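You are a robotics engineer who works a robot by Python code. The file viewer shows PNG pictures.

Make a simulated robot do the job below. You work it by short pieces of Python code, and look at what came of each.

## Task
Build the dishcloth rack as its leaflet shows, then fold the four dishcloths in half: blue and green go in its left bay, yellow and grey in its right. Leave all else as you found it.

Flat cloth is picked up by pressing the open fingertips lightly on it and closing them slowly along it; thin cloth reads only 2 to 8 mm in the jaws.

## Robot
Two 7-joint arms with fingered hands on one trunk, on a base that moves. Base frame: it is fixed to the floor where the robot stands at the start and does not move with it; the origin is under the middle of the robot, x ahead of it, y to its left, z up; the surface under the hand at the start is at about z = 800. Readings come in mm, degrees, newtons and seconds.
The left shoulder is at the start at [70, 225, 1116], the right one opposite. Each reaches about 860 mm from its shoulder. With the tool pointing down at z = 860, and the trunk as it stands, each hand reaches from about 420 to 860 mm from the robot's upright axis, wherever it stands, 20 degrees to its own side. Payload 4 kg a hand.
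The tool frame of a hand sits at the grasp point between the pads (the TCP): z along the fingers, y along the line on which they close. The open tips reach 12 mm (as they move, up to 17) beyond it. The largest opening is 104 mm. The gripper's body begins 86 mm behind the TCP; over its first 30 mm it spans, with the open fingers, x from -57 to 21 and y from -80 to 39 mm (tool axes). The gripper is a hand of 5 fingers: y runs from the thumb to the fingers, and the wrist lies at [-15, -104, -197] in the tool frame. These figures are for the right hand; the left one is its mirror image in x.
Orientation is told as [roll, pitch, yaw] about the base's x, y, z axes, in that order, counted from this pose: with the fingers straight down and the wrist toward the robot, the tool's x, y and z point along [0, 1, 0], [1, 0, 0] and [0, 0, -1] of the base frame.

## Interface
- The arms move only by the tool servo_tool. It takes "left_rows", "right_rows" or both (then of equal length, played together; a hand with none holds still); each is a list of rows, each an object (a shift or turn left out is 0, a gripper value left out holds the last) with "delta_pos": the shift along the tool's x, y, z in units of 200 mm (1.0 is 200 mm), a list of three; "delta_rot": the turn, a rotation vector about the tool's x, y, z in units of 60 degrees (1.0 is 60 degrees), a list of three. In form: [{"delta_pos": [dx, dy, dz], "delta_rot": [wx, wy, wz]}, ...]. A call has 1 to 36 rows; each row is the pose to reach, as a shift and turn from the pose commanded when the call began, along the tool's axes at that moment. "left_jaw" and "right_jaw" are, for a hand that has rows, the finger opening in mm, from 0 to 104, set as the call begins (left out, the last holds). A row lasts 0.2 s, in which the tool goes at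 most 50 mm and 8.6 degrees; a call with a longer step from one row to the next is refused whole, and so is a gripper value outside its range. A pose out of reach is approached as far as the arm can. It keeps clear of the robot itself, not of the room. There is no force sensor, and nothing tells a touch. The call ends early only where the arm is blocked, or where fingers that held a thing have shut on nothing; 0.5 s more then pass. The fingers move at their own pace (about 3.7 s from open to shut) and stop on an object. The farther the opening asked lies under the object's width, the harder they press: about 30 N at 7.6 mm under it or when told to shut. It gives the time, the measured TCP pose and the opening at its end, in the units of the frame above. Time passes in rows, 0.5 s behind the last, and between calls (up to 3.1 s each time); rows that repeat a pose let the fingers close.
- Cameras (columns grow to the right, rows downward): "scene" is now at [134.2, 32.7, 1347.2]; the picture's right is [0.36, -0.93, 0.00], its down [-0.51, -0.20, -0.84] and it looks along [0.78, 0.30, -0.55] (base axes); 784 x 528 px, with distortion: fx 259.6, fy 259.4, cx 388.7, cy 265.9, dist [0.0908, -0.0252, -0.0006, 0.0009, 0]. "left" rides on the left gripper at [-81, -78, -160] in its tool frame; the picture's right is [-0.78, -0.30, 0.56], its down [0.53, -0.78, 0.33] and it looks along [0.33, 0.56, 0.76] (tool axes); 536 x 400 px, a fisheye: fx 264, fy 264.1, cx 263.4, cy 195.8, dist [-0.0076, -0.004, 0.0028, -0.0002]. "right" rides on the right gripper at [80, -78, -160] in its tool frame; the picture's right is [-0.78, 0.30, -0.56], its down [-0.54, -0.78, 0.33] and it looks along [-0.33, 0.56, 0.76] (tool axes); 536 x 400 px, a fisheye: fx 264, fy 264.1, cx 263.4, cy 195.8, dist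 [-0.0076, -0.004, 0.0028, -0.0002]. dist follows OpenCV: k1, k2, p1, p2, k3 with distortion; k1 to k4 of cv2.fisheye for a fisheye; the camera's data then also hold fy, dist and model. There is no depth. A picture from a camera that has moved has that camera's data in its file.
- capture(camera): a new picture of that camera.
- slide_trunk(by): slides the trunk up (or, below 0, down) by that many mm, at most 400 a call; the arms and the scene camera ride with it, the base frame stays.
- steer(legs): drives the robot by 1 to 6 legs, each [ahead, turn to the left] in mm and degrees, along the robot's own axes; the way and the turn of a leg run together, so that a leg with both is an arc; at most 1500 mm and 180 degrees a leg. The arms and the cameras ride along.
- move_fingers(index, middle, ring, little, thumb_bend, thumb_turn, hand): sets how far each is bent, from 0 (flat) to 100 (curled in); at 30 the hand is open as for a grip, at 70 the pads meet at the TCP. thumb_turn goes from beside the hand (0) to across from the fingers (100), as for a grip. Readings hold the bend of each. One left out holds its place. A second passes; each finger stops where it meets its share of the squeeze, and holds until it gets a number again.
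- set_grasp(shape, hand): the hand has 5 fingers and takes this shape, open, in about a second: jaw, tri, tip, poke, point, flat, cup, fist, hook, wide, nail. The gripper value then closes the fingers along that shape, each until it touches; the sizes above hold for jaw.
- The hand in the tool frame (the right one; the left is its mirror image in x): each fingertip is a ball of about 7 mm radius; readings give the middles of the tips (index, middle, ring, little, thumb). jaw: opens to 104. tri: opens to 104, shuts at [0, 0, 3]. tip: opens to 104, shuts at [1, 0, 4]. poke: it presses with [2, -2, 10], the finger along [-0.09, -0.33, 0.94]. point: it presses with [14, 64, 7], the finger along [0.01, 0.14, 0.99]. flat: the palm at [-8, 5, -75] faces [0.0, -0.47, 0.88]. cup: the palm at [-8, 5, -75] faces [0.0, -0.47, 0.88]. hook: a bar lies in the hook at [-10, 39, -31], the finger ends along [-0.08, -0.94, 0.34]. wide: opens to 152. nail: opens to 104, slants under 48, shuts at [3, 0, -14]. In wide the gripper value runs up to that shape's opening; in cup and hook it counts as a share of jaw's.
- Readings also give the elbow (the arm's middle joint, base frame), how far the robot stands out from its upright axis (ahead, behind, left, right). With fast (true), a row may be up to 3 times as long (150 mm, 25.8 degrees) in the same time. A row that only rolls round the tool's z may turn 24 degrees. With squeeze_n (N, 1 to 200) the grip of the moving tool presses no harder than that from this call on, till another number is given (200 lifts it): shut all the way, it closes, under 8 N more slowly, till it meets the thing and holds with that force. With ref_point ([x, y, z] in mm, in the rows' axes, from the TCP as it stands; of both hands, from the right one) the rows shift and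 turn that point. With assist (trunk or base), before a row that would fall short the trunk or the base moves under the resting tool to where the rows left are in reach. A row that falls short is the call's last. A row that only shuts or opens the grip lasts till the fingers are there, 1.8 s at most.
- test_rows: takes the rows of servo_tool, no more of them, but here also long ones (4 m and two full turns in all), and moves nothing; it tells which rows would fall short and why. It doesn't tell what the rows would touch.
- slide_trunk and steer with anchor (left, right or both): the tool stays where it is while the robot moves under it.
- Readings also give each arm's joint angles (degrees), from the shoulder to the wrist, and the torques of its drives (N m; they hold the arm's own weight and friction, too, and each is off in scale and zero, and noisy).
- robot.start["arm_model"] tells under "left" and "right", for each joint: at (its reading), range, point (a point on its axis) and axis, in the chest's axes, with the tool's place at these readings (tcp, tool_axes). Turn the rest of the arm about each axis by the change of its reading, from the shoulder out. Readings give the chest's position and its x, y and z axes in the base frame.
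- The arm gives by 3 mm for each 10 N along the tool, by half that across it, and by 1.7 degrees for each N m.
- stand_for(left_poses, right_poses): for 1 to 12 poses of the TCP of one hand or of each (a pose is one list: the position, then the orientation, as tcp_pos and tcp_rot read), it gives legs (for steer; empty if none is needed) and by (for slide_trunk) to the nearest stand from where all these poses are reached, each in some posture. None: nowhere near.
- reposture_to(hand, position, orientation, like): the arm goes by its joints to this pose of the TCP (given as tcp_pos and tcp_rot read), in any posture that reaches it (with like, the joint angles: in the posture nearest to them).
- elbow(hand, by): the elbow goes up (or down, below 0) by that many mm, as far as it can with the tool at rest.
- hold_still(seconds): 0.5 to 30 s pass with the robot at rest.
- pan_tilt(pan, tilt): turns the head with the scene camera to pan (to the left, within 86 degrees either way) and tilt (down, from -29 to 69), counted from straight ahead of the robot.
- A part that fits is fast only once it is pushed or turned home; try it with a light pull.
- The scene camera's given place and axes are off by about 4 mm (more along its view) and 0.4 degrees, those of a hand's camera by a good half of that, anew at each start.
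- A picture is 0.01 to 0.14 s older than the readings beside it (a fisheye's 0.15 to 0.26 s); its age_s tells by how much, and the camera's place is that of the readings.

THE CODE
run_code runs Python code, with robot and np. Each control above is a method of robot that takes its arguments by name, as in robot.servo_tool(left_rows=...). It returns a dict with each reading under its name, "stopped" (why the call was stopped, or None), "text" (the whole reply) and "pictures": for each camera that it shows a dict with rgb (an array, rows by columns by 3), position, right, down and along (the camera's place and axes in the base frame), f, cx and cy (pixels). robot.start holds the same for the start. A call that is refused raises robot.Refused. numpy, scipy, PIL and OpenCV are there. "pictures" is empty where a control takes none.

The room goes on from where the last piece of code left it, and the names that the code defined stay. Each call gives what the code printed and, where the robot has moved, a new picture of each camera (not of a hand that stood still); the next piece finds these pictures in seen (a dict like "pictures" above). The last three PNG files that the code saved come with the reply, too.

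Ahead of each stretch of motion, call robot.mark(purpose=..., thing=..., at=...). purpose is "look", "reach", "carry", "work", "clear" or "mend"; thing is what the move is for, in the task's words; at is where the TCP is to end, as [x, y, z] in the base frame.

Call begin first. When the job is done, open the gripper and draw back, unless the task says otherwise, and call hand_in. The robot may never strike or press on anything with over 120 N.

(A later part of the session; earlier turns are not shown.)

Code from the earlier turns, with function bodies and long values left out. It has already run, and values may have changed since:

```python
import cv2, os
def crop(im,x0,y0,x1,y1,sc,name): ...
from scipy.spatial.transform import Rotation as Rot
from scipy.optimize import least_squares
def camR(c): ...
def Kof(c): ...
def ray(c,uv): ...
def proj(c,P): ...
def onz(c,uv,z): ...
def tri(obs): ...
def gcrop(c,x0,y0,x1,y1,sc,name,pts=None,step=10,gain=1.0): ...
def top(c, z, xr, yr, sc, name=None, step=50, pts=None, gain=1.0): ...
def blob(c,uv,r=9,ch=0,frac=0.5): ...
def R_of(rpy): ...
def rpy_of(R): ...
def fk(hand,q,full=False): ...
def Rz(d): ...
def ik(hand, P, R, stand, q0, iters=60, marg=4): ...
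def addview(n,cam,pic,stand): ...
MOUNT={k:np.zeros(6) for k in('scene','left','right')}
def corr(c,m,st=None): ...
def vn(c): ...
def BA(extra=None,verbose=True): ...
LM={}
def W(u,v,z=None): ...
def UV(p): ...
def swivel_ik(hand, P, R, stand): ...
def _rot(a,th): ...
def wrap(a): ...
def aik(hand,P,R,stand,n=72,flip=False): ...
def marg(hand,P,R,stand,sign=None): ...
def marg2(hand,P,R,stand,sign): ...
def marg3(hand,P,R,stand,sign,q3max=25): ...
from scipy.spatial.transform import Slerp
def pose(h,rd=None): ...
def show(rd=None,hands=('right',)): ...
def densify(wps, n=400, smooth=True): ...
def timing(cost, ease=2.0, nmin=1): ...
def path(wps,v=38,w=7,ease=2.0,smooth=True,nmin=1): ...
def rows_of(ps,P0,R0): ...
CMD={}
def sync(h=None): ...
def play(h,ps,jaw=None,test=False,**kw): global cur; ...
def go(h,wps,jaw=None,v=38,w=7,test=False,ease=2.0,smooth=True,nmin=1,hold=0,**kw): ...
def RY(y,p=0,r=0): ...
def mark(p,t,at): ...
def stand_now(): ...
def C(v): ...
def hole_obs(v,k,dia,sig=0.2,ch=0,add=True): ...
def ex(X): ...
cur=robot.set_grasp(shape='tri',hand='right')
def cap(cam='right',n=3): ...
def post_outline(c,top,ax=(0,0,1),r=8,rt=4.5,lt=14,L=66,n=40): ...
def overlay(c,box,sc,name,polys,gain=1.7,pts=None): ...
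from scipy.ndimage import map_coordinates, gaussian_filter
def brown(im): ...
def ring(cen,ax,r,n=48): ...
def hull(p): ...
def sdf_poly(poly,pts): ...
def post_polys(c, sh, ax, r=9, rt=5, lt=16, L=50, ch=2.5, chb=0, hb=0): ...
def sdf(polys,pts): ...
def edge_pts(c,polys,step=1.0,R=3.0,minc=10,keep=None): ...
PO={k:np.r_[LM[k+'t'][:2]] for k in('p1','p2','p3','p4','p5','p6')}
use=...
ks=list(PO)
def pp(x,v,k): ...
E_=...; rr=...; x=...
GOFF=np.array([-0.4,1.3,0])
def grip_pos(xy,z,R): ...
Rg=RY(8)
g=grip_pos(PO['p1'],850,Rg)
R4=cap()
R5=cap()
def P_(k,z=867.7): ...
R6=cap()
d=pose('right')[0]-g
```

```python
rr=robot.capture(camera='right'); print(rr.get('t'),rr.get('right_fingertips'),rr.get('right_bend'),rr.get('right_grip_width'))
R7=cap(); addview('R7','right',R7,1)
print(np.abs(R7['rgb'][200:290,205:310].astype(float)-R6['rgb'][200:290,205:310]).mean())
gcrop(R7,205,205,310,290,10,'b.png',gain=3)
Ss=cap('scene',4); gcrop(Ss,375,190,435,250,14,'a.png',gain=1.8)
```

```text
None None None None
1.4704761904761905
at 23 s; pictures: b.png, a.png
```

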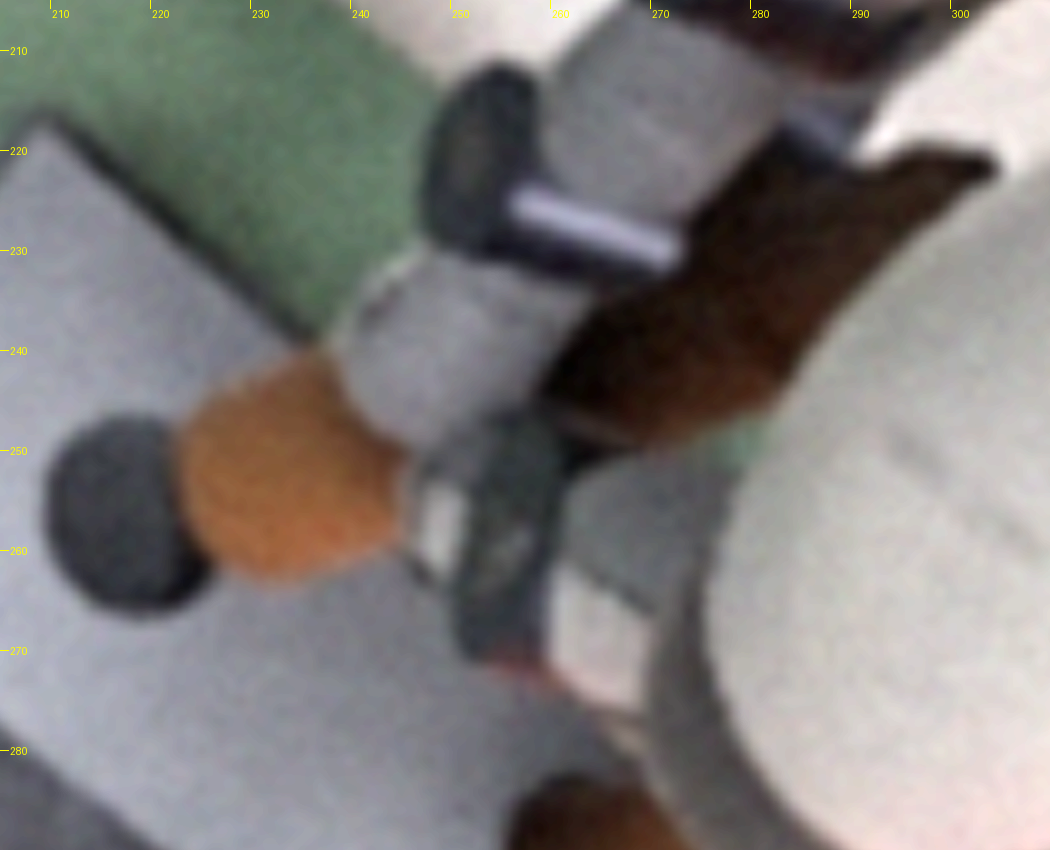

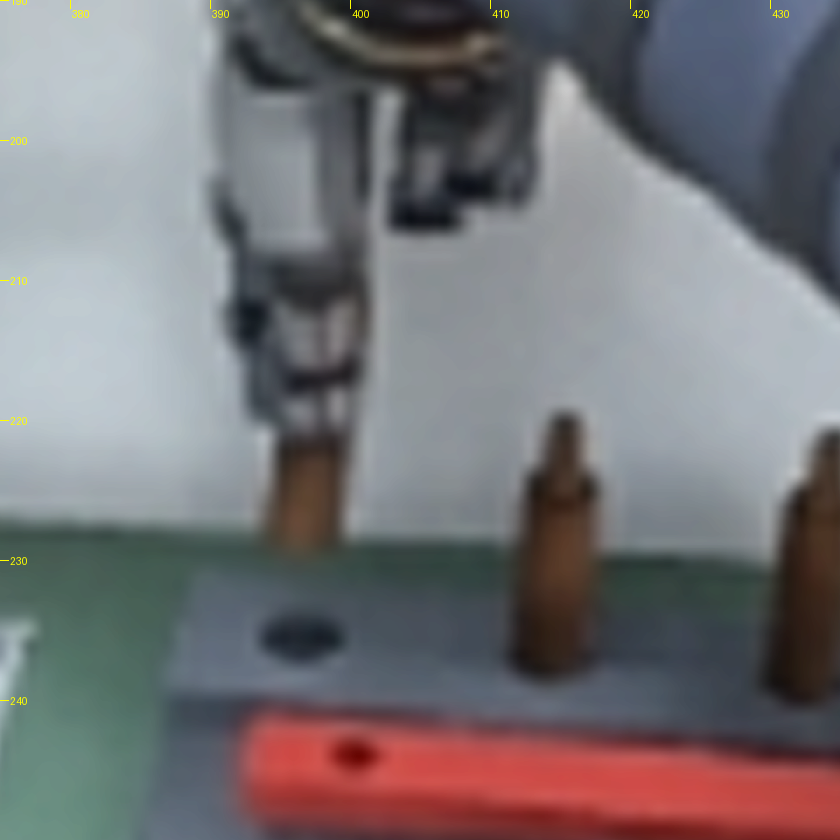

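```python
addview('S3','scene',Ss,1)
for v in('R4','R5','R7'): hole_obs(v,'r3L',10,0.15)
hole_obs('R7','r3R',10,0.3)
BA(ex,False); print(MOUNT['right'],LM['r3L'],LM['FL'])
def inbox(bs): return lambda a: any(b[0]<=a[0]<=b[2] and b[1]<=a[1]<=b[3] for b in bs)
Pt,Rt=pose('right')
def inhand(x,Pt,Rt):
    # x: axis point (tool x,y at tool z=3), tilts, shoulder height above that point
    ax=np.array([x[2],x[3],-1.]); ax/=np.linalg.norm(ax); sh=np.array([x[0],x[1],3.])+ax*x[4]
    return Pt+Rt@sh,Rt@ax
x=np.array([-5.6,3.5,-0.1,0.07,21,61,8.2])
kp=inbox([(215,236,236,248),(226,259,243,270),(266,244,281,253),(292,214,301,223)])
def pol(x,v): sh,ax=inhand(x,Pt,Rt); return post_polys(C(v),sh,ax,x[6],4.8,16.6,x[5])
for it in range(3):
    e=edge_pts(C('R7'),pol(x,'R7'),keep=kp,R=3); e2=edge_pts(C('S3'),pol(x,'S3'),keep=inbox([(390,223,403,233)]),R=2,step=0.7)
    e=np.vstack([e,[[222.7,249],[222.7,252],[223.6,256]]])
    rr=least_squares(lambda x:np.r_[sdf(pol(x,'R7'),e)/0.3,sdf(pol(x,'S3'),e2)/0.6,(x[:2]-[-5.6,3.5])/1.0,(x[4]-21)/1.0],x,loss='soft_l1',diff_step=1e-4); x=rr.x
print(x,np.degrees(x[2:4]),np.std(rr.fun)); 
sh,ax=inhand(x,Pt,Rt); print('bottom',UV(sh-ax*x[5]),'holder',UV(PO['p1']))
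def dense(p):
    q=np.vstack([p,p[:1]]); s_=np.r_[0,np.cumsum(np.linalg.norm(np.diff(q,axis=0),axis=1))]; ss=np.arange(0,s_[-1],0.8); return np.c_[np.interp(ss,s_,q[:,0]),np.interp(ss,s_,q[:,1])]
overlay(C('R7'),(205,205,310,290),10,'a.png',[dense(p) for p in pol(x,'R7')],gain=3,pts=e)
overlay(C('S3'),(375,190,435,250),14,'b.png',[dense(p) for p in pol(x,'S3')],gain=1.8)
xin=x.copy()
```

```text
R4 r3L dpx [-0.31  0.64] dia 11.0
R5 r3L dpx [0.51 0.8 ] dia 10.9
R7 r3L dpx [0.17 0.64] dia 10.7
R7 r3R dpx [0.43 0.09] dia 10.1
[ 0.82  1.41  2.07 -0.13  0.03  0.09] [877.93 446.33 826.7 ] [654.28 422.21 820.54]
[-5.23  5.6  -0.13  0.17 21.19 61.63  8.44] [-7.54 10.01] 0.6433695359526715
bottom [1004.62  281.66  847.1 ] holder [1007.49  281.54    0.  ]
at 23 s; pictures: a.png, b.png
```

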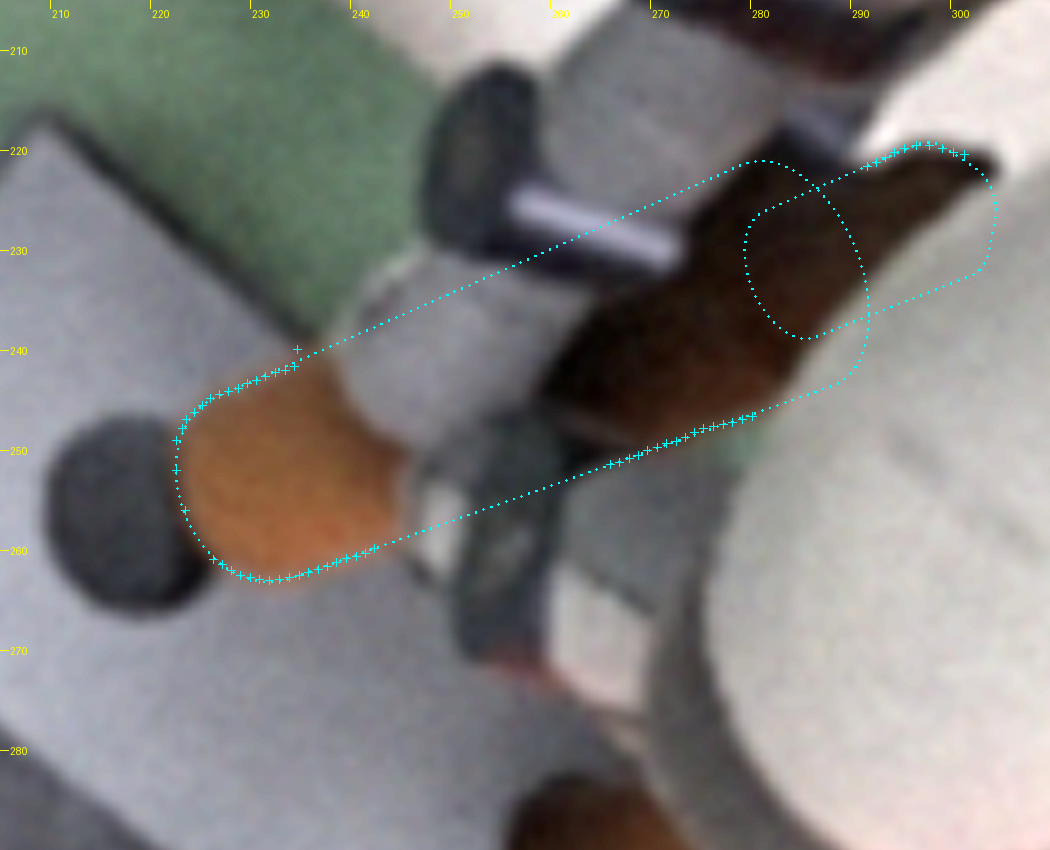

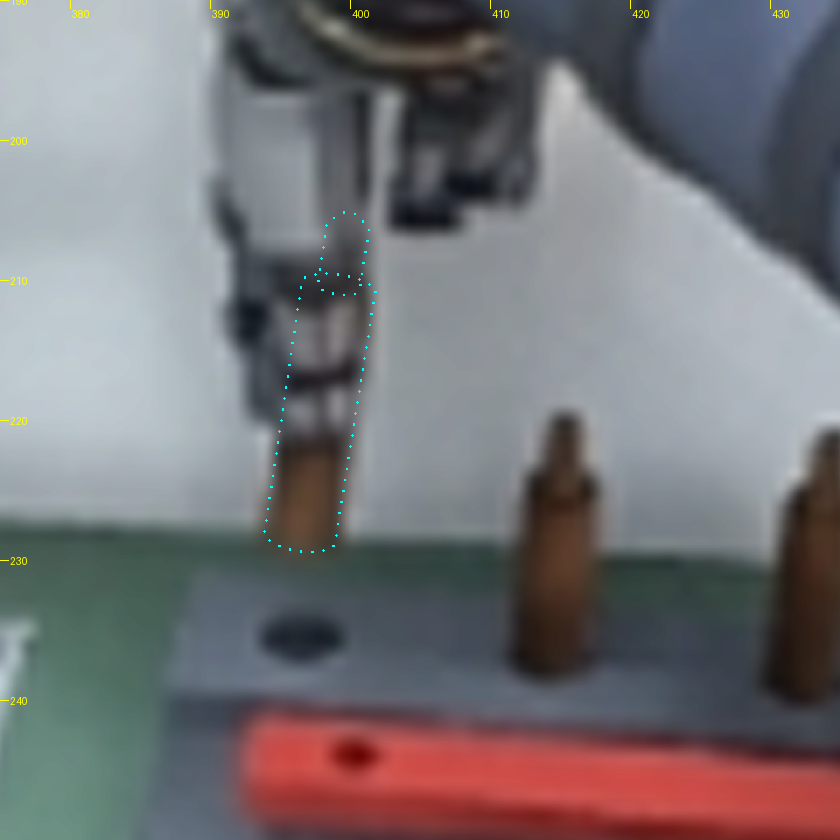

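```python
def upright(x,yaw):
    R=RY(yaw); ax=np.array([x[2],x[3],-1.]); ax/=np.linalg.norm(ax); a=R@ax
    v_=np.cross(a,[0,0,1]); Rn=Rot.from_rotvec(v_/max(np.linalg.norm(v_),1e-9)*np.arcsin(np.linalg.norm(v_))).as_matrix()@R
    bot=np.array([x[0],x[1],3.])+ax*(x[4]-x[5])
    return Rn,bot
xin[3]=0.155
Rn,bot=upright(xin,22)
tg=LM['FL']+[0,0,7]-Rn@bot
mid=W(850,283,897)
go('right',[(mid,RY(15,4)),(tg+[0,0,14],Rn),(tg,Rn)],test=True)
go('right',[(mid,Slerp([0,1],Rot.from_matrix([CMD['right'][1],Rn]))(0.55).as_matrix()),(tg+W(6,0,16),Rn),(tg,Rn)],v=32)
show(); print(cur['right_fingertips'],cur['right_joint torques'],pose('right')[0]-CMD['right'][0])
R8=cap(); addview('R8','right',R8,1); S4=cap('scene',4); addview('S4','scene',S4,1)
Pt,Rt=pose('right')
overlay(C('R8'),(205,205,310,290),10,'a.png',[dense(p) for p in pol(xin,'R8')]+[proj(C('R8'),ring(LM['FL'],[0,0,1],9))],gain=1.8)
overlay(C('S4'),(360,250,420,310),14,'b.png',[dense(p) for p in pol(xin,'S4')]+[proj(C('S4'),ring(LM['FL'],[0,0,1],9))],gain=1.3)
```

```text
every row is in reach
right fingertips at the last pose, as now bent (base frame): [[641.0, 428.0, 867.0], [665.0, 425.0, 867.0], [643.0, 402.0, 937.0], [647.0, 391.0, 942.0], [640.0, 417.0, 867.0]]
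right uv [717.47 286.95 869.1 ] rot [-7.5 -8.6 22.4] w 5.4 q [ 60.  49. -68. 123.  27. -93.  70.]
t 26.0 stopped None
[[8.4, -0.8, 0.4], [-9.7, 14.2, 5.1], [-24.8, -3.9, -66.0], [-36.6, -5.0, -70.4], [-0.2, -9.4, 1.1]] [12.22, 2.24, 7.39, 1.37, -0.87, 0.23, 0.04] [ 0.32 -0.45 -0.29]
at 26 s; pictures: scene, right, a.png, b.png
```

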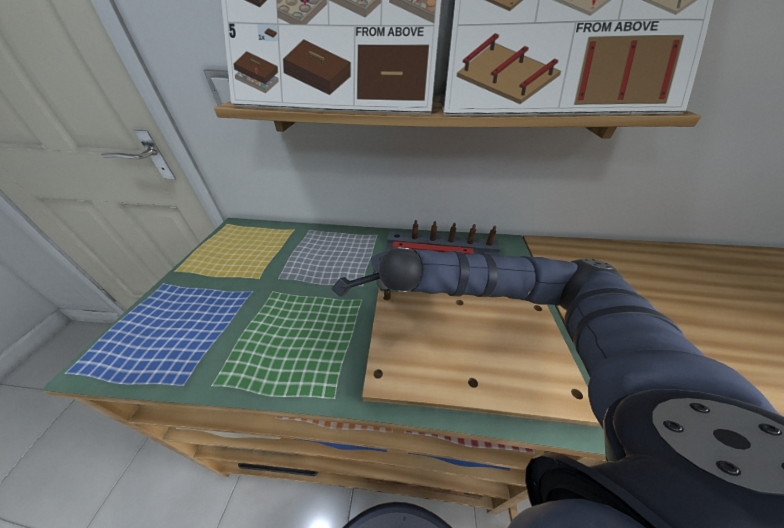

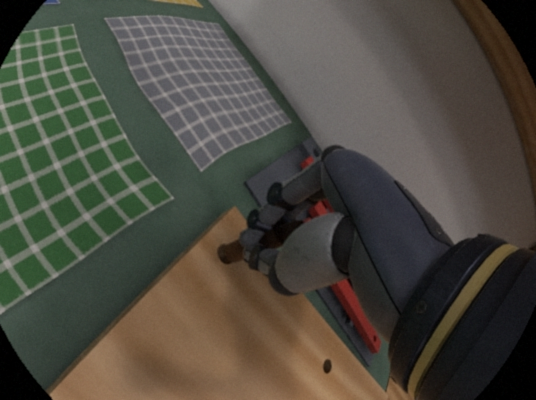

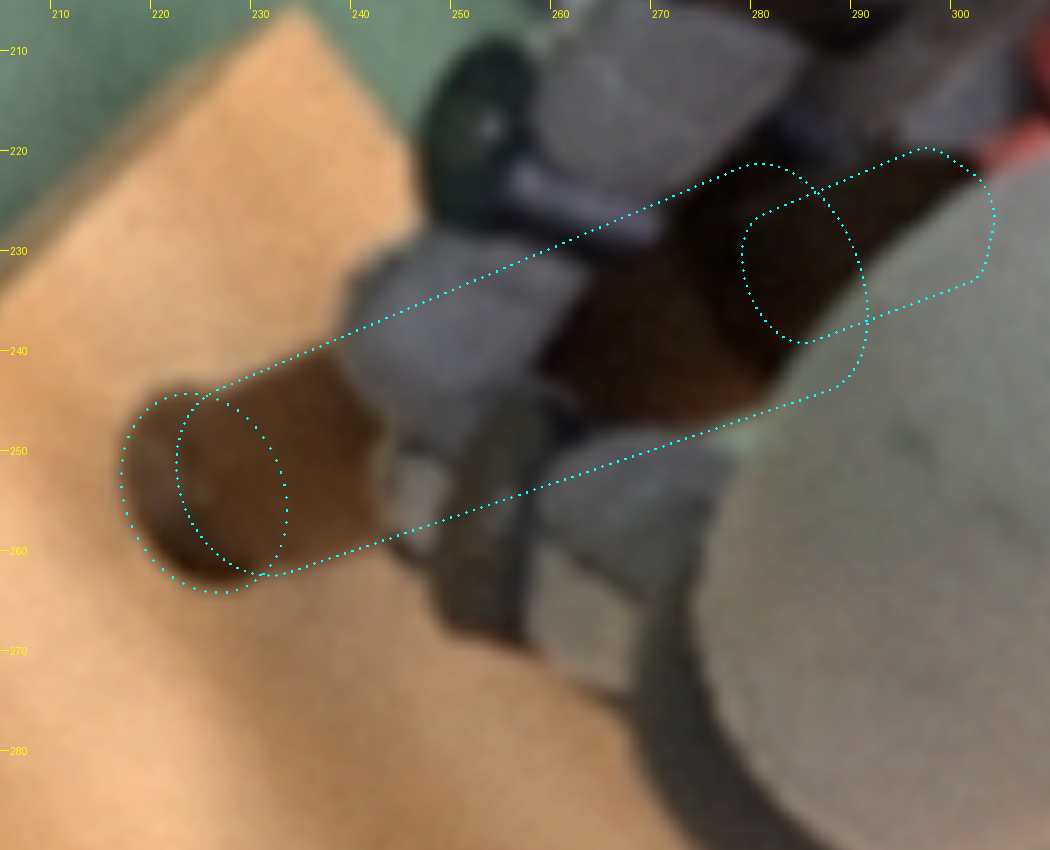

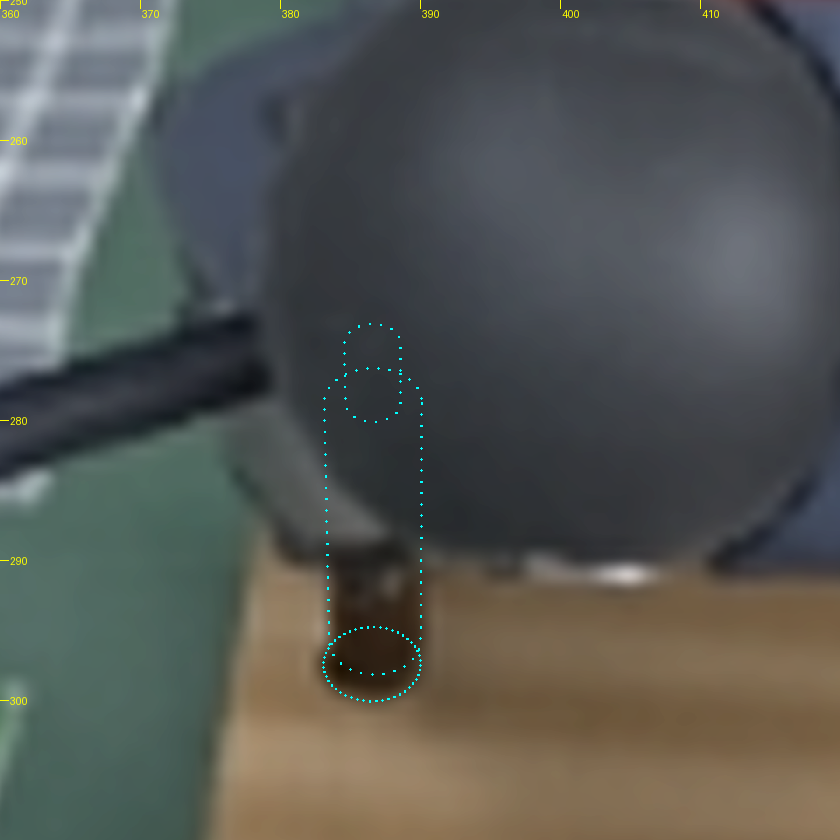

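```python
R8=cap(n=8); addview('R8','right',R8,1)
def enh(c,box,sc,name,lo=None,hi=None,polys=(),gam=0.6):
    d=dict(c); f=c['rgb'].astype(float); sub=f[box[1]:box[3],box[0]:box[2]]
    lo=np.percentile(sub,0.5) if lo is None else lo; hi=np.percentile(sub,60) if hi is None else hi
    d['rgb']=(np.clip((f-lo)/(hi-lo),0,1)**gam*255).astype(np.uint8)
    return overlay(d,box,sc,name,polys,gain=1)
enh(R8,(208,228,256,274),20,'a.png',lo=5,hi=80)
enh(R8,(250,205,315,260),15,'b.png',lo=0,hi=70)
hole_obs('R8','FM',18,0.2,add=False)
```

```text
R8 FM dpx [-0.24 -0.51] dia 17.7
at 26 s; pictures: a.png, b.png
```

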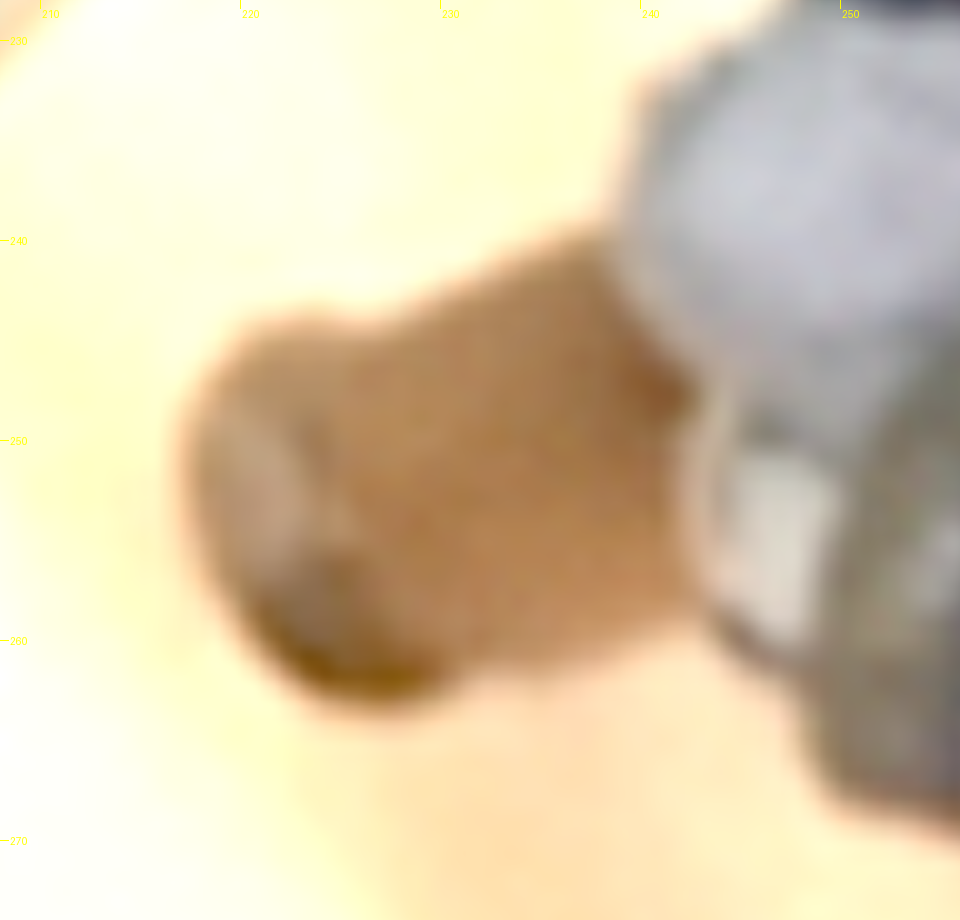

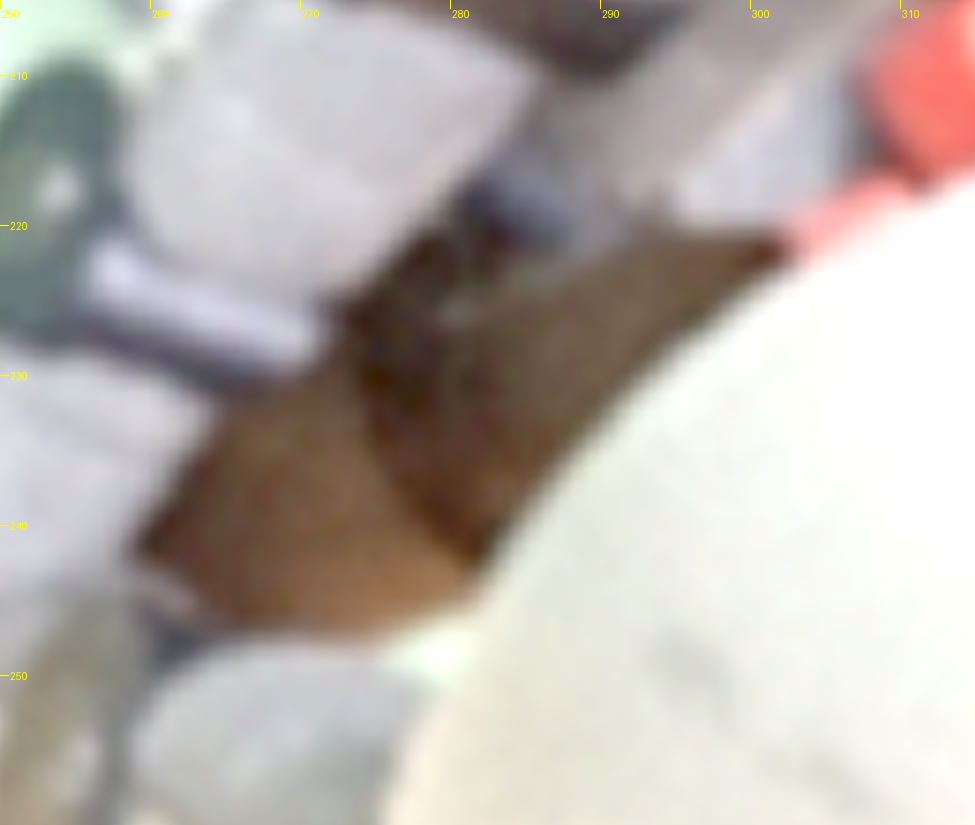

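```python
def rel(h,d,**kw):
    P,R=CMD[h]; return go(h,[(P+np.array(d,float),R)],**kw)
def dev(h='right'):
    P,R=pose(h); e=P-CMD[h][0]; er=np.degrees(Rot.from_matrix(R@CMD[h][1].T).as_rotvec())
    print('z %.1f dev'%P[2],e,'rot',er,'w',cur[h+'_grip_width'],'tq',cur[h+'_joint torques'],cur['stopped']); return e
c=C('R8'); tocam=c['position']-LM['FL']; tocam[2]=0; tocam/=np.linalg.norm(tocam)
mark('work','press the first post into the far left hole',CMD['right'][0]-[0,0,21])
rel('right',tocam*0.5+[0,0,-11],v=4); dev(); print(cur['right_fingertips'])
R9=cap(n=5); addview('R9','right',R9,1)
enh(R9,(208,228,256,274),20,'a.png',lo=5,hi=100)
```

```text
z 858.4 dev [-0.29 -0.04  0.01] rot [-0.08  0.11 -0.07] w 5.8 tq [12.01, 2.45, 7.11, 1.92, -1.0, 0.05, 0.09] None
[[8.4, 0.5, 1.2], [-10.6, 15.9, 4.6], [-24.8, -3.9, -66.0], [-36.6, -5.0, -70.4], [0.0, -8.0, 0.8]]
at 27 s; pictures: scene, right, a.png
```

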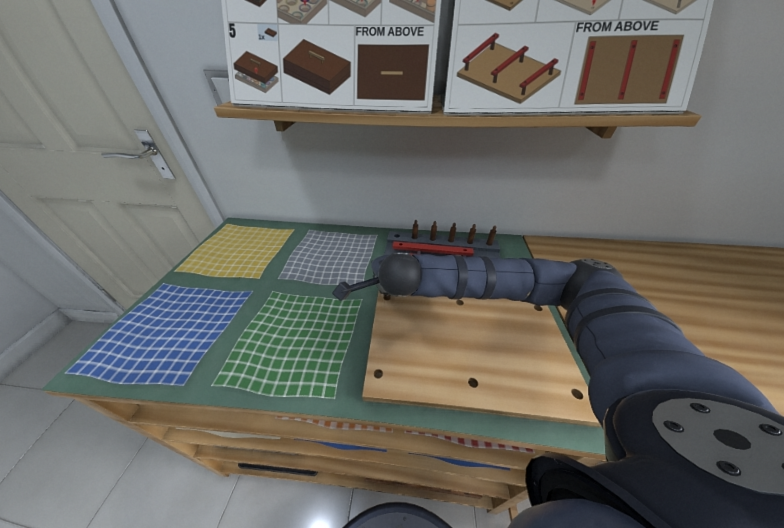

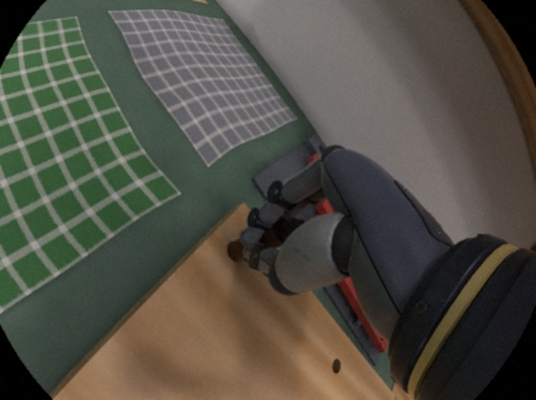

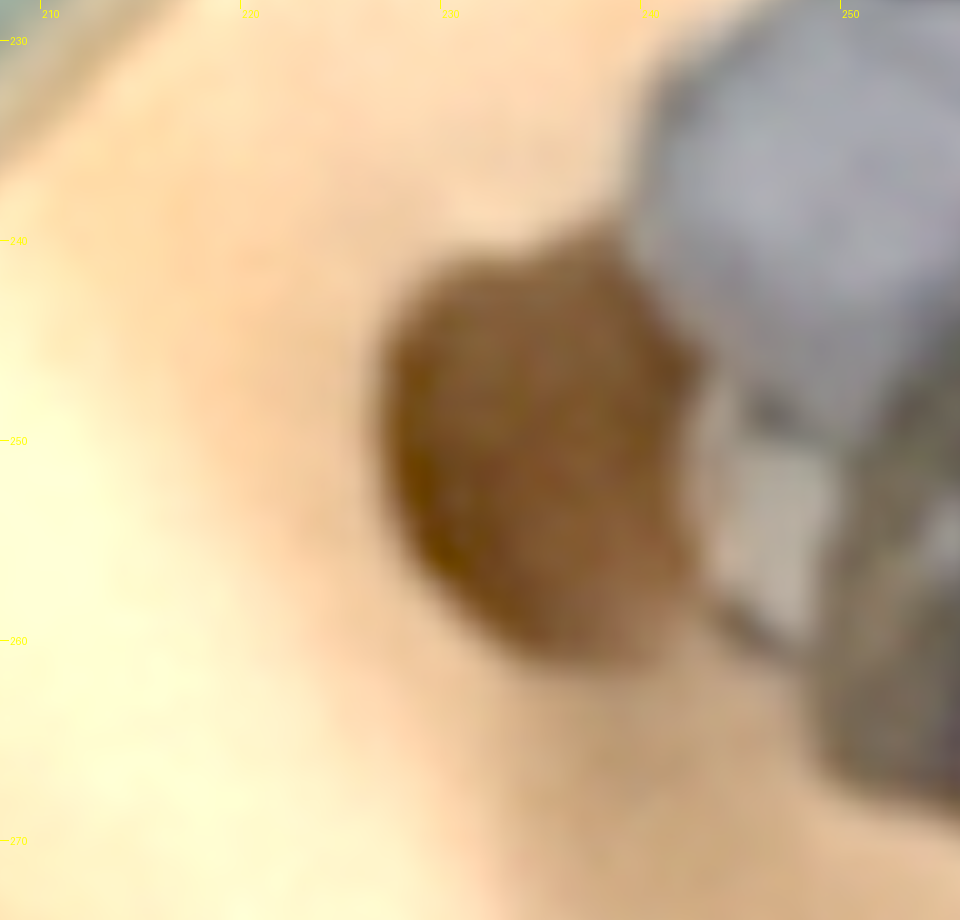

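```python
for dz in (7,5):
    rel('right',[0,0,-dz],v=4); e=dev(); print(cur['right_fingertips'])
    if e[2]>3: break
R10=cap(n=4); addview('R10','right',R10,1)
enh(R10,(215,205,315,275),10,'a.png',lo=0,hi=100)
```

```text
z 851.3 dev [-0.29 -0.24 -0.09] rot [ 0.    0.17 -0.06] w 5.4 tq [11.71, 2.87, 6.89, 1.63, -1.08, -0.07, 0.1] None
[[8.7, -0.3, 2.1], [-10.6, 15.9, 4.6], [-24.8, -3.9, -66.0], [-36.6, -5.0, -70.4], [-0.9, -8.1, 1.5]]
z 849.9 dev [-0.39 -0.04  3.51] rot [ 0.17 -0.08 -0.16] w 5.4 tq [8.63, 3.37, 4.64, 1.06, 0.02, -0.01, 0.08] None
[[8.7, -0.3, 2.1], [-10.6, 15.9, 4.6], [-24.8, -3.9, -66.0], [-36.6, -5.0, -70.4], [-0.9, -8.1, 1.5]]
at 30 s; pictures: scene, right, a.png
```

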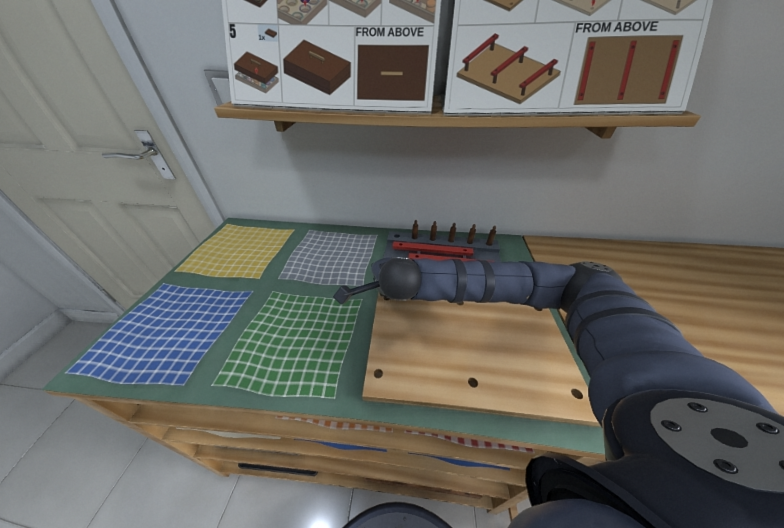

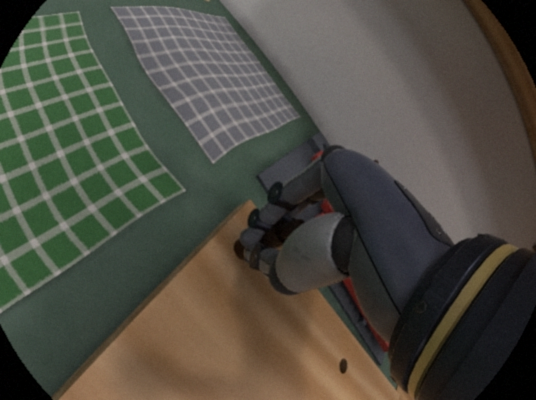

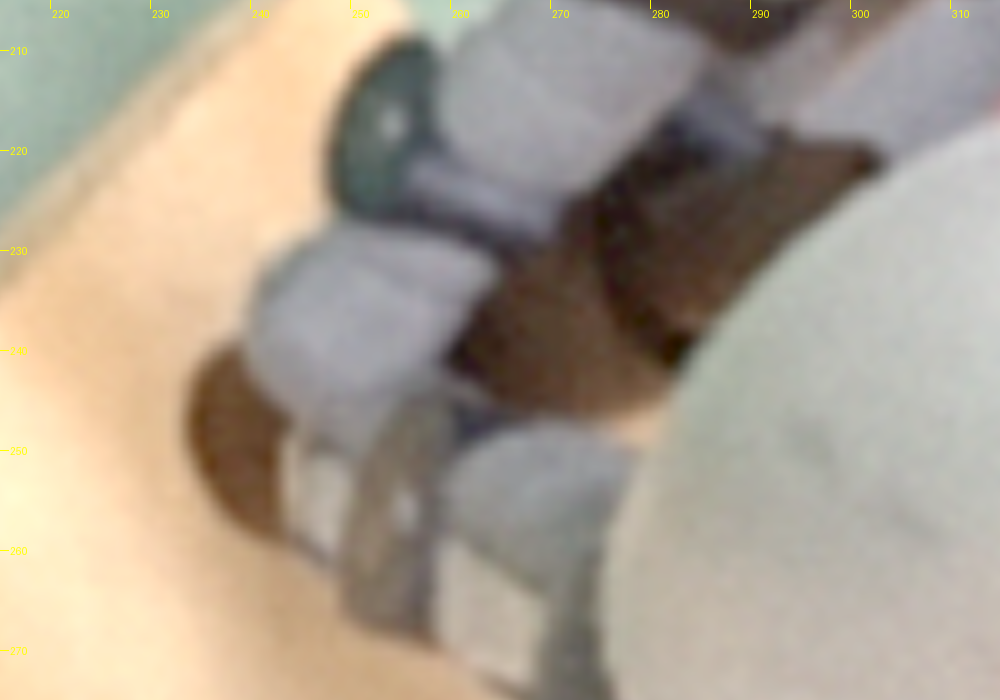

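```python
z0=pose('right')[0][2]
for dz in (3,3):
    rel('right',[0,0,-dz],v=4); e=dev(); print(cur['right_fingertips'])
    if z0-pose('right')[0][2]>1.8: break
R11=cap(n=4); addview('R11','right',R11,1)
enh(R11,(215,205,315,275),10,'a.png',lo=0,hi=100)
```

```text
z 849.7 dev [-0.29  0.46  6.31] rot [ 0.23 -0.16 -0.16] w 5.4 tq [7.34, 2.09, 3.06, 0.61, 0.41, 0.13, 0.1] None
[[8.7, -0.3, 2.1], [-10.6, 15.9, 4.6], [-24.8, -3.9, -66.0], [-36.6, -5.0, -70.4], [-0.9, -8.1, 1.5]]
z 849.3 dev [-0.09  0.36  8.91] rot [ 0.39 -0.41 -0.16] w 5.8 tq [4.77, 3.0, 1.29, -0.35, 1.13, 0.04, 0.09] None
[[8.7, -0.3, 2.1], [-10.6, 15.9, 4.6], [-24.8, -3.9, -66.0], [-36.6, -5.0, -70.4], [-0.9, -8.1, 1.5]]
at 31 s; pictures: scene, a.png
```

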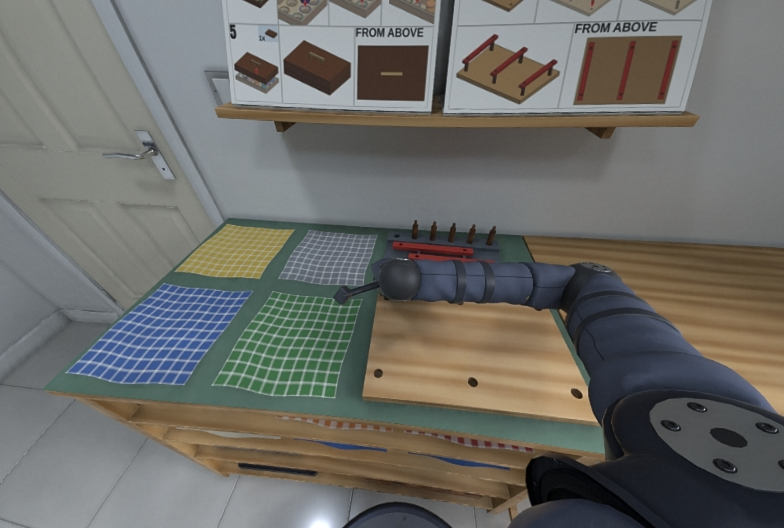

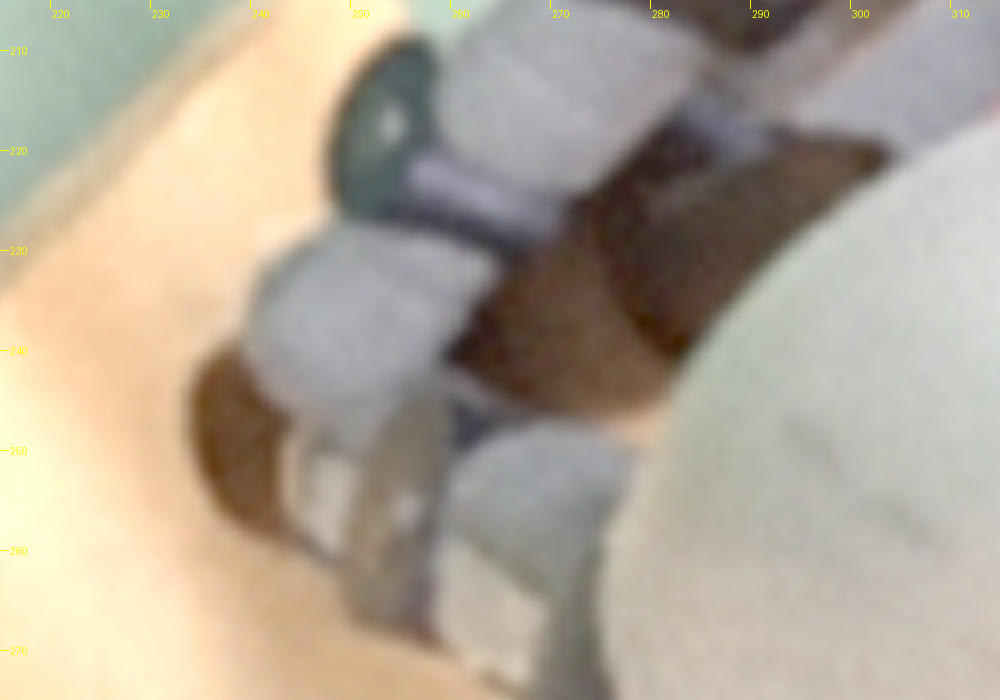

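```python
z0=pose('right')[0][2]
for dz in (3,3):
    rel('right',[0,0,-dz],v=4); e=dev(); print(cur['right_fingertips'])
    if z0-pose('right')[0][2]>1.8: break
R12=cap(n=4); addview('R12','right',R12,1)
enh(R12,(215,205,315,275),10,'a.png',lo=0,hi=100)
```

```text
z 847.9 dev [-0.49  0.96 10.51] rot [ 0.53 -0.44 -0.14] w 6.8 tq [4.76, 2.91, 1.08, -0.67, 1.05, -0.45, 0.03] None
[[5.6, -1.9, 1.4], [-12.0, 16.6, 5.0], [-24.8, -3.9, -66.0], [-36.6, -5.0, -70.4], [-3.7, -7.6, -0.5]]
z 846.9 dev [-0.79  0.86 12.51] rot [ 0.62 -0.75 -0.26] w 6.1 tq [2.74, 2.11, -0.4, -1.27, 1.99, -0.09, 0.04] None
[[5.5, -1.1, 1.3], [-10.9, 17.4, 5.7], [-24.8, -3.9, -66.0], [-36.6, -5.0, -70.4], [-3.7, -7.6, -0.5]]
at 32 s; pictures: scene, a.png
```

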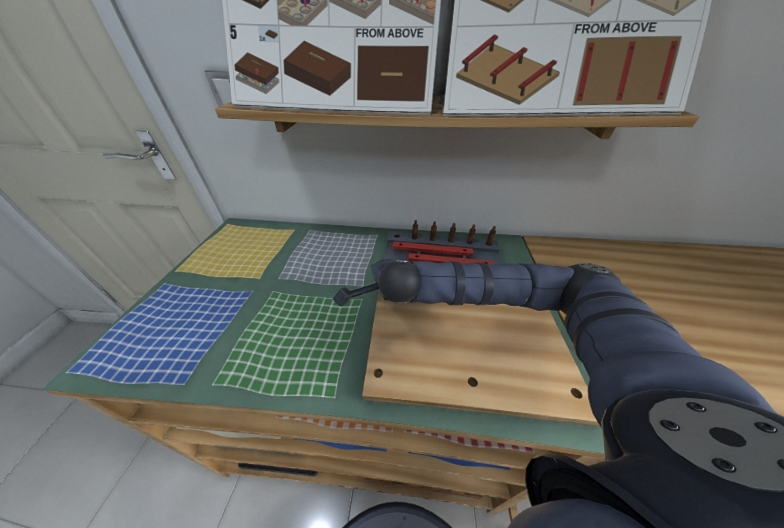

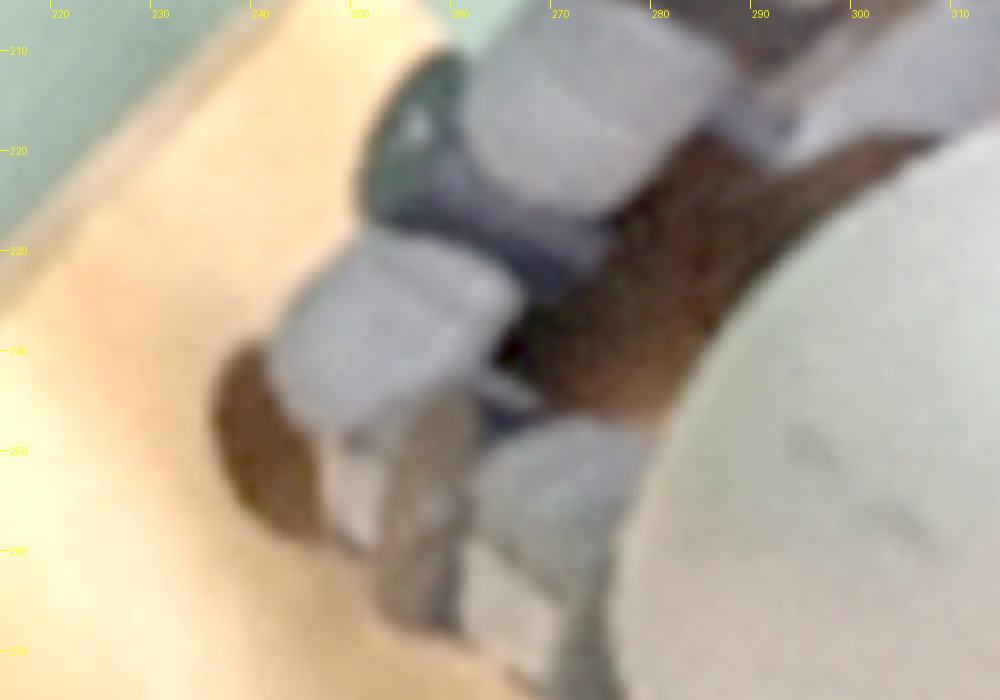

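```python
P,R=CMD['right']
go('right',[(np.r_[P[:2],852.0],R)],v=6); e=dev(); print(cur['right_fingertips'])
R13=cap(n=4); addview('R13','right',R13,1)
enh(R13,(215,205,315,275),10,'a.png',lo=0,hi=100)
```

```text
z 851.8 dev [-0.19 -0.14 -0.2 ] rot [-0.08  0.11 -0.07] w 5.4 tq [12.42, 3.34, 7.28, 2.28, -0.81, 0.25, 0.07] None
[[4.6, -1.8, 0.2], [-10.0, 17.6, 7.3], [-24.8, -3.9, -66.0], [-36.6, -5.0, -70.4], [-4.1, -7.2, 0.1]]
at 33 s; pictures: scene, right, a.png
```

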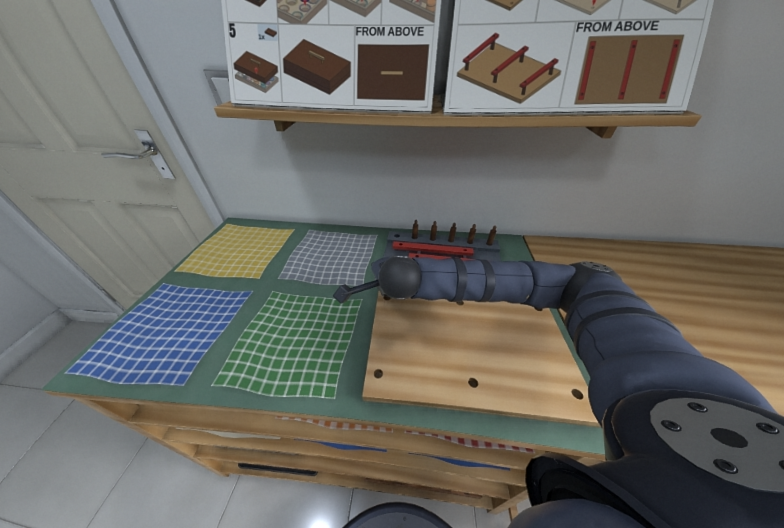

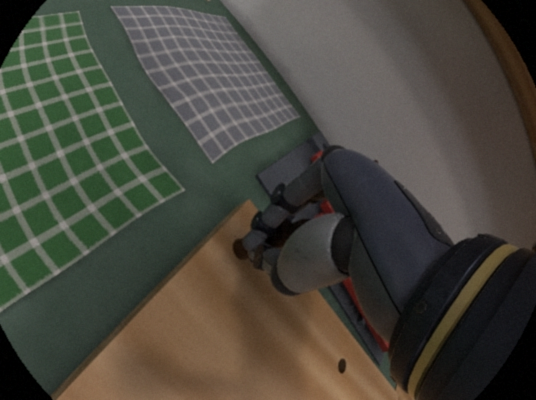

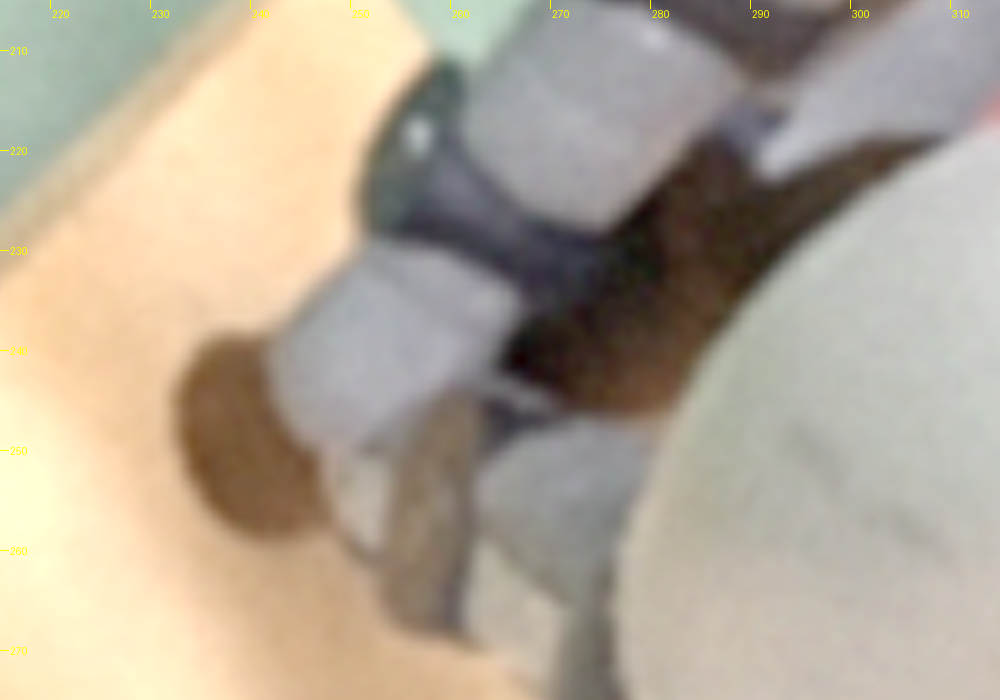

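```python
mark('mend','first post: seat it again and let it stand upright',np.r_[CMD['right'][0][:2],847.5])
P,R=CMD['right']
go('right',[(np.r_[P[:2],847.0],R)],v=6); e=dev()
play('right',[CMD['right']]*5,jaw=34); e=dev(); print(cur['right_fingertips'])
R14=cap(n=5); addview('R14','right',R14,1)
shp=np.r_[LM['FL'][:2],870]
enh(C('R14'),(215,200,325,280),10,'a.png',lo=0,hi=110,polys=[dense(p) for p in post_polys(C('R14'),shp,[0,0,1],8.4,4.8,16.6,49.5)])
enh(C('R14'),(215,200,325,280),10,'b.png',lo=0,hi=110)
```

```text
z 848.6 dev [-0.39  0.06  1.6 ] rot [-0.02  0.03 -0.17] w 5.4 tq [10.71, 2.43, 5.93, 1.9, -0.54, 0.03, 0.11] None
z 847.2 dev [ 0.01 -0.64  0.2 ] rot [-0.08  0.11 -0.07] w 33.5 tq [12.12, 2.55, 7.01, 1.83, -0.99, 0.1, 0.1] None
[[9.6, 24.0, 4.6], [-8.4, 23.8, 4.0], [-25.1, -6.9, -55.3], [-37.3, -8.5, -62.2], [-0.3, -25.1, 3.7]]
at 38 s; pictures: scene, right, a.png, b.png
```

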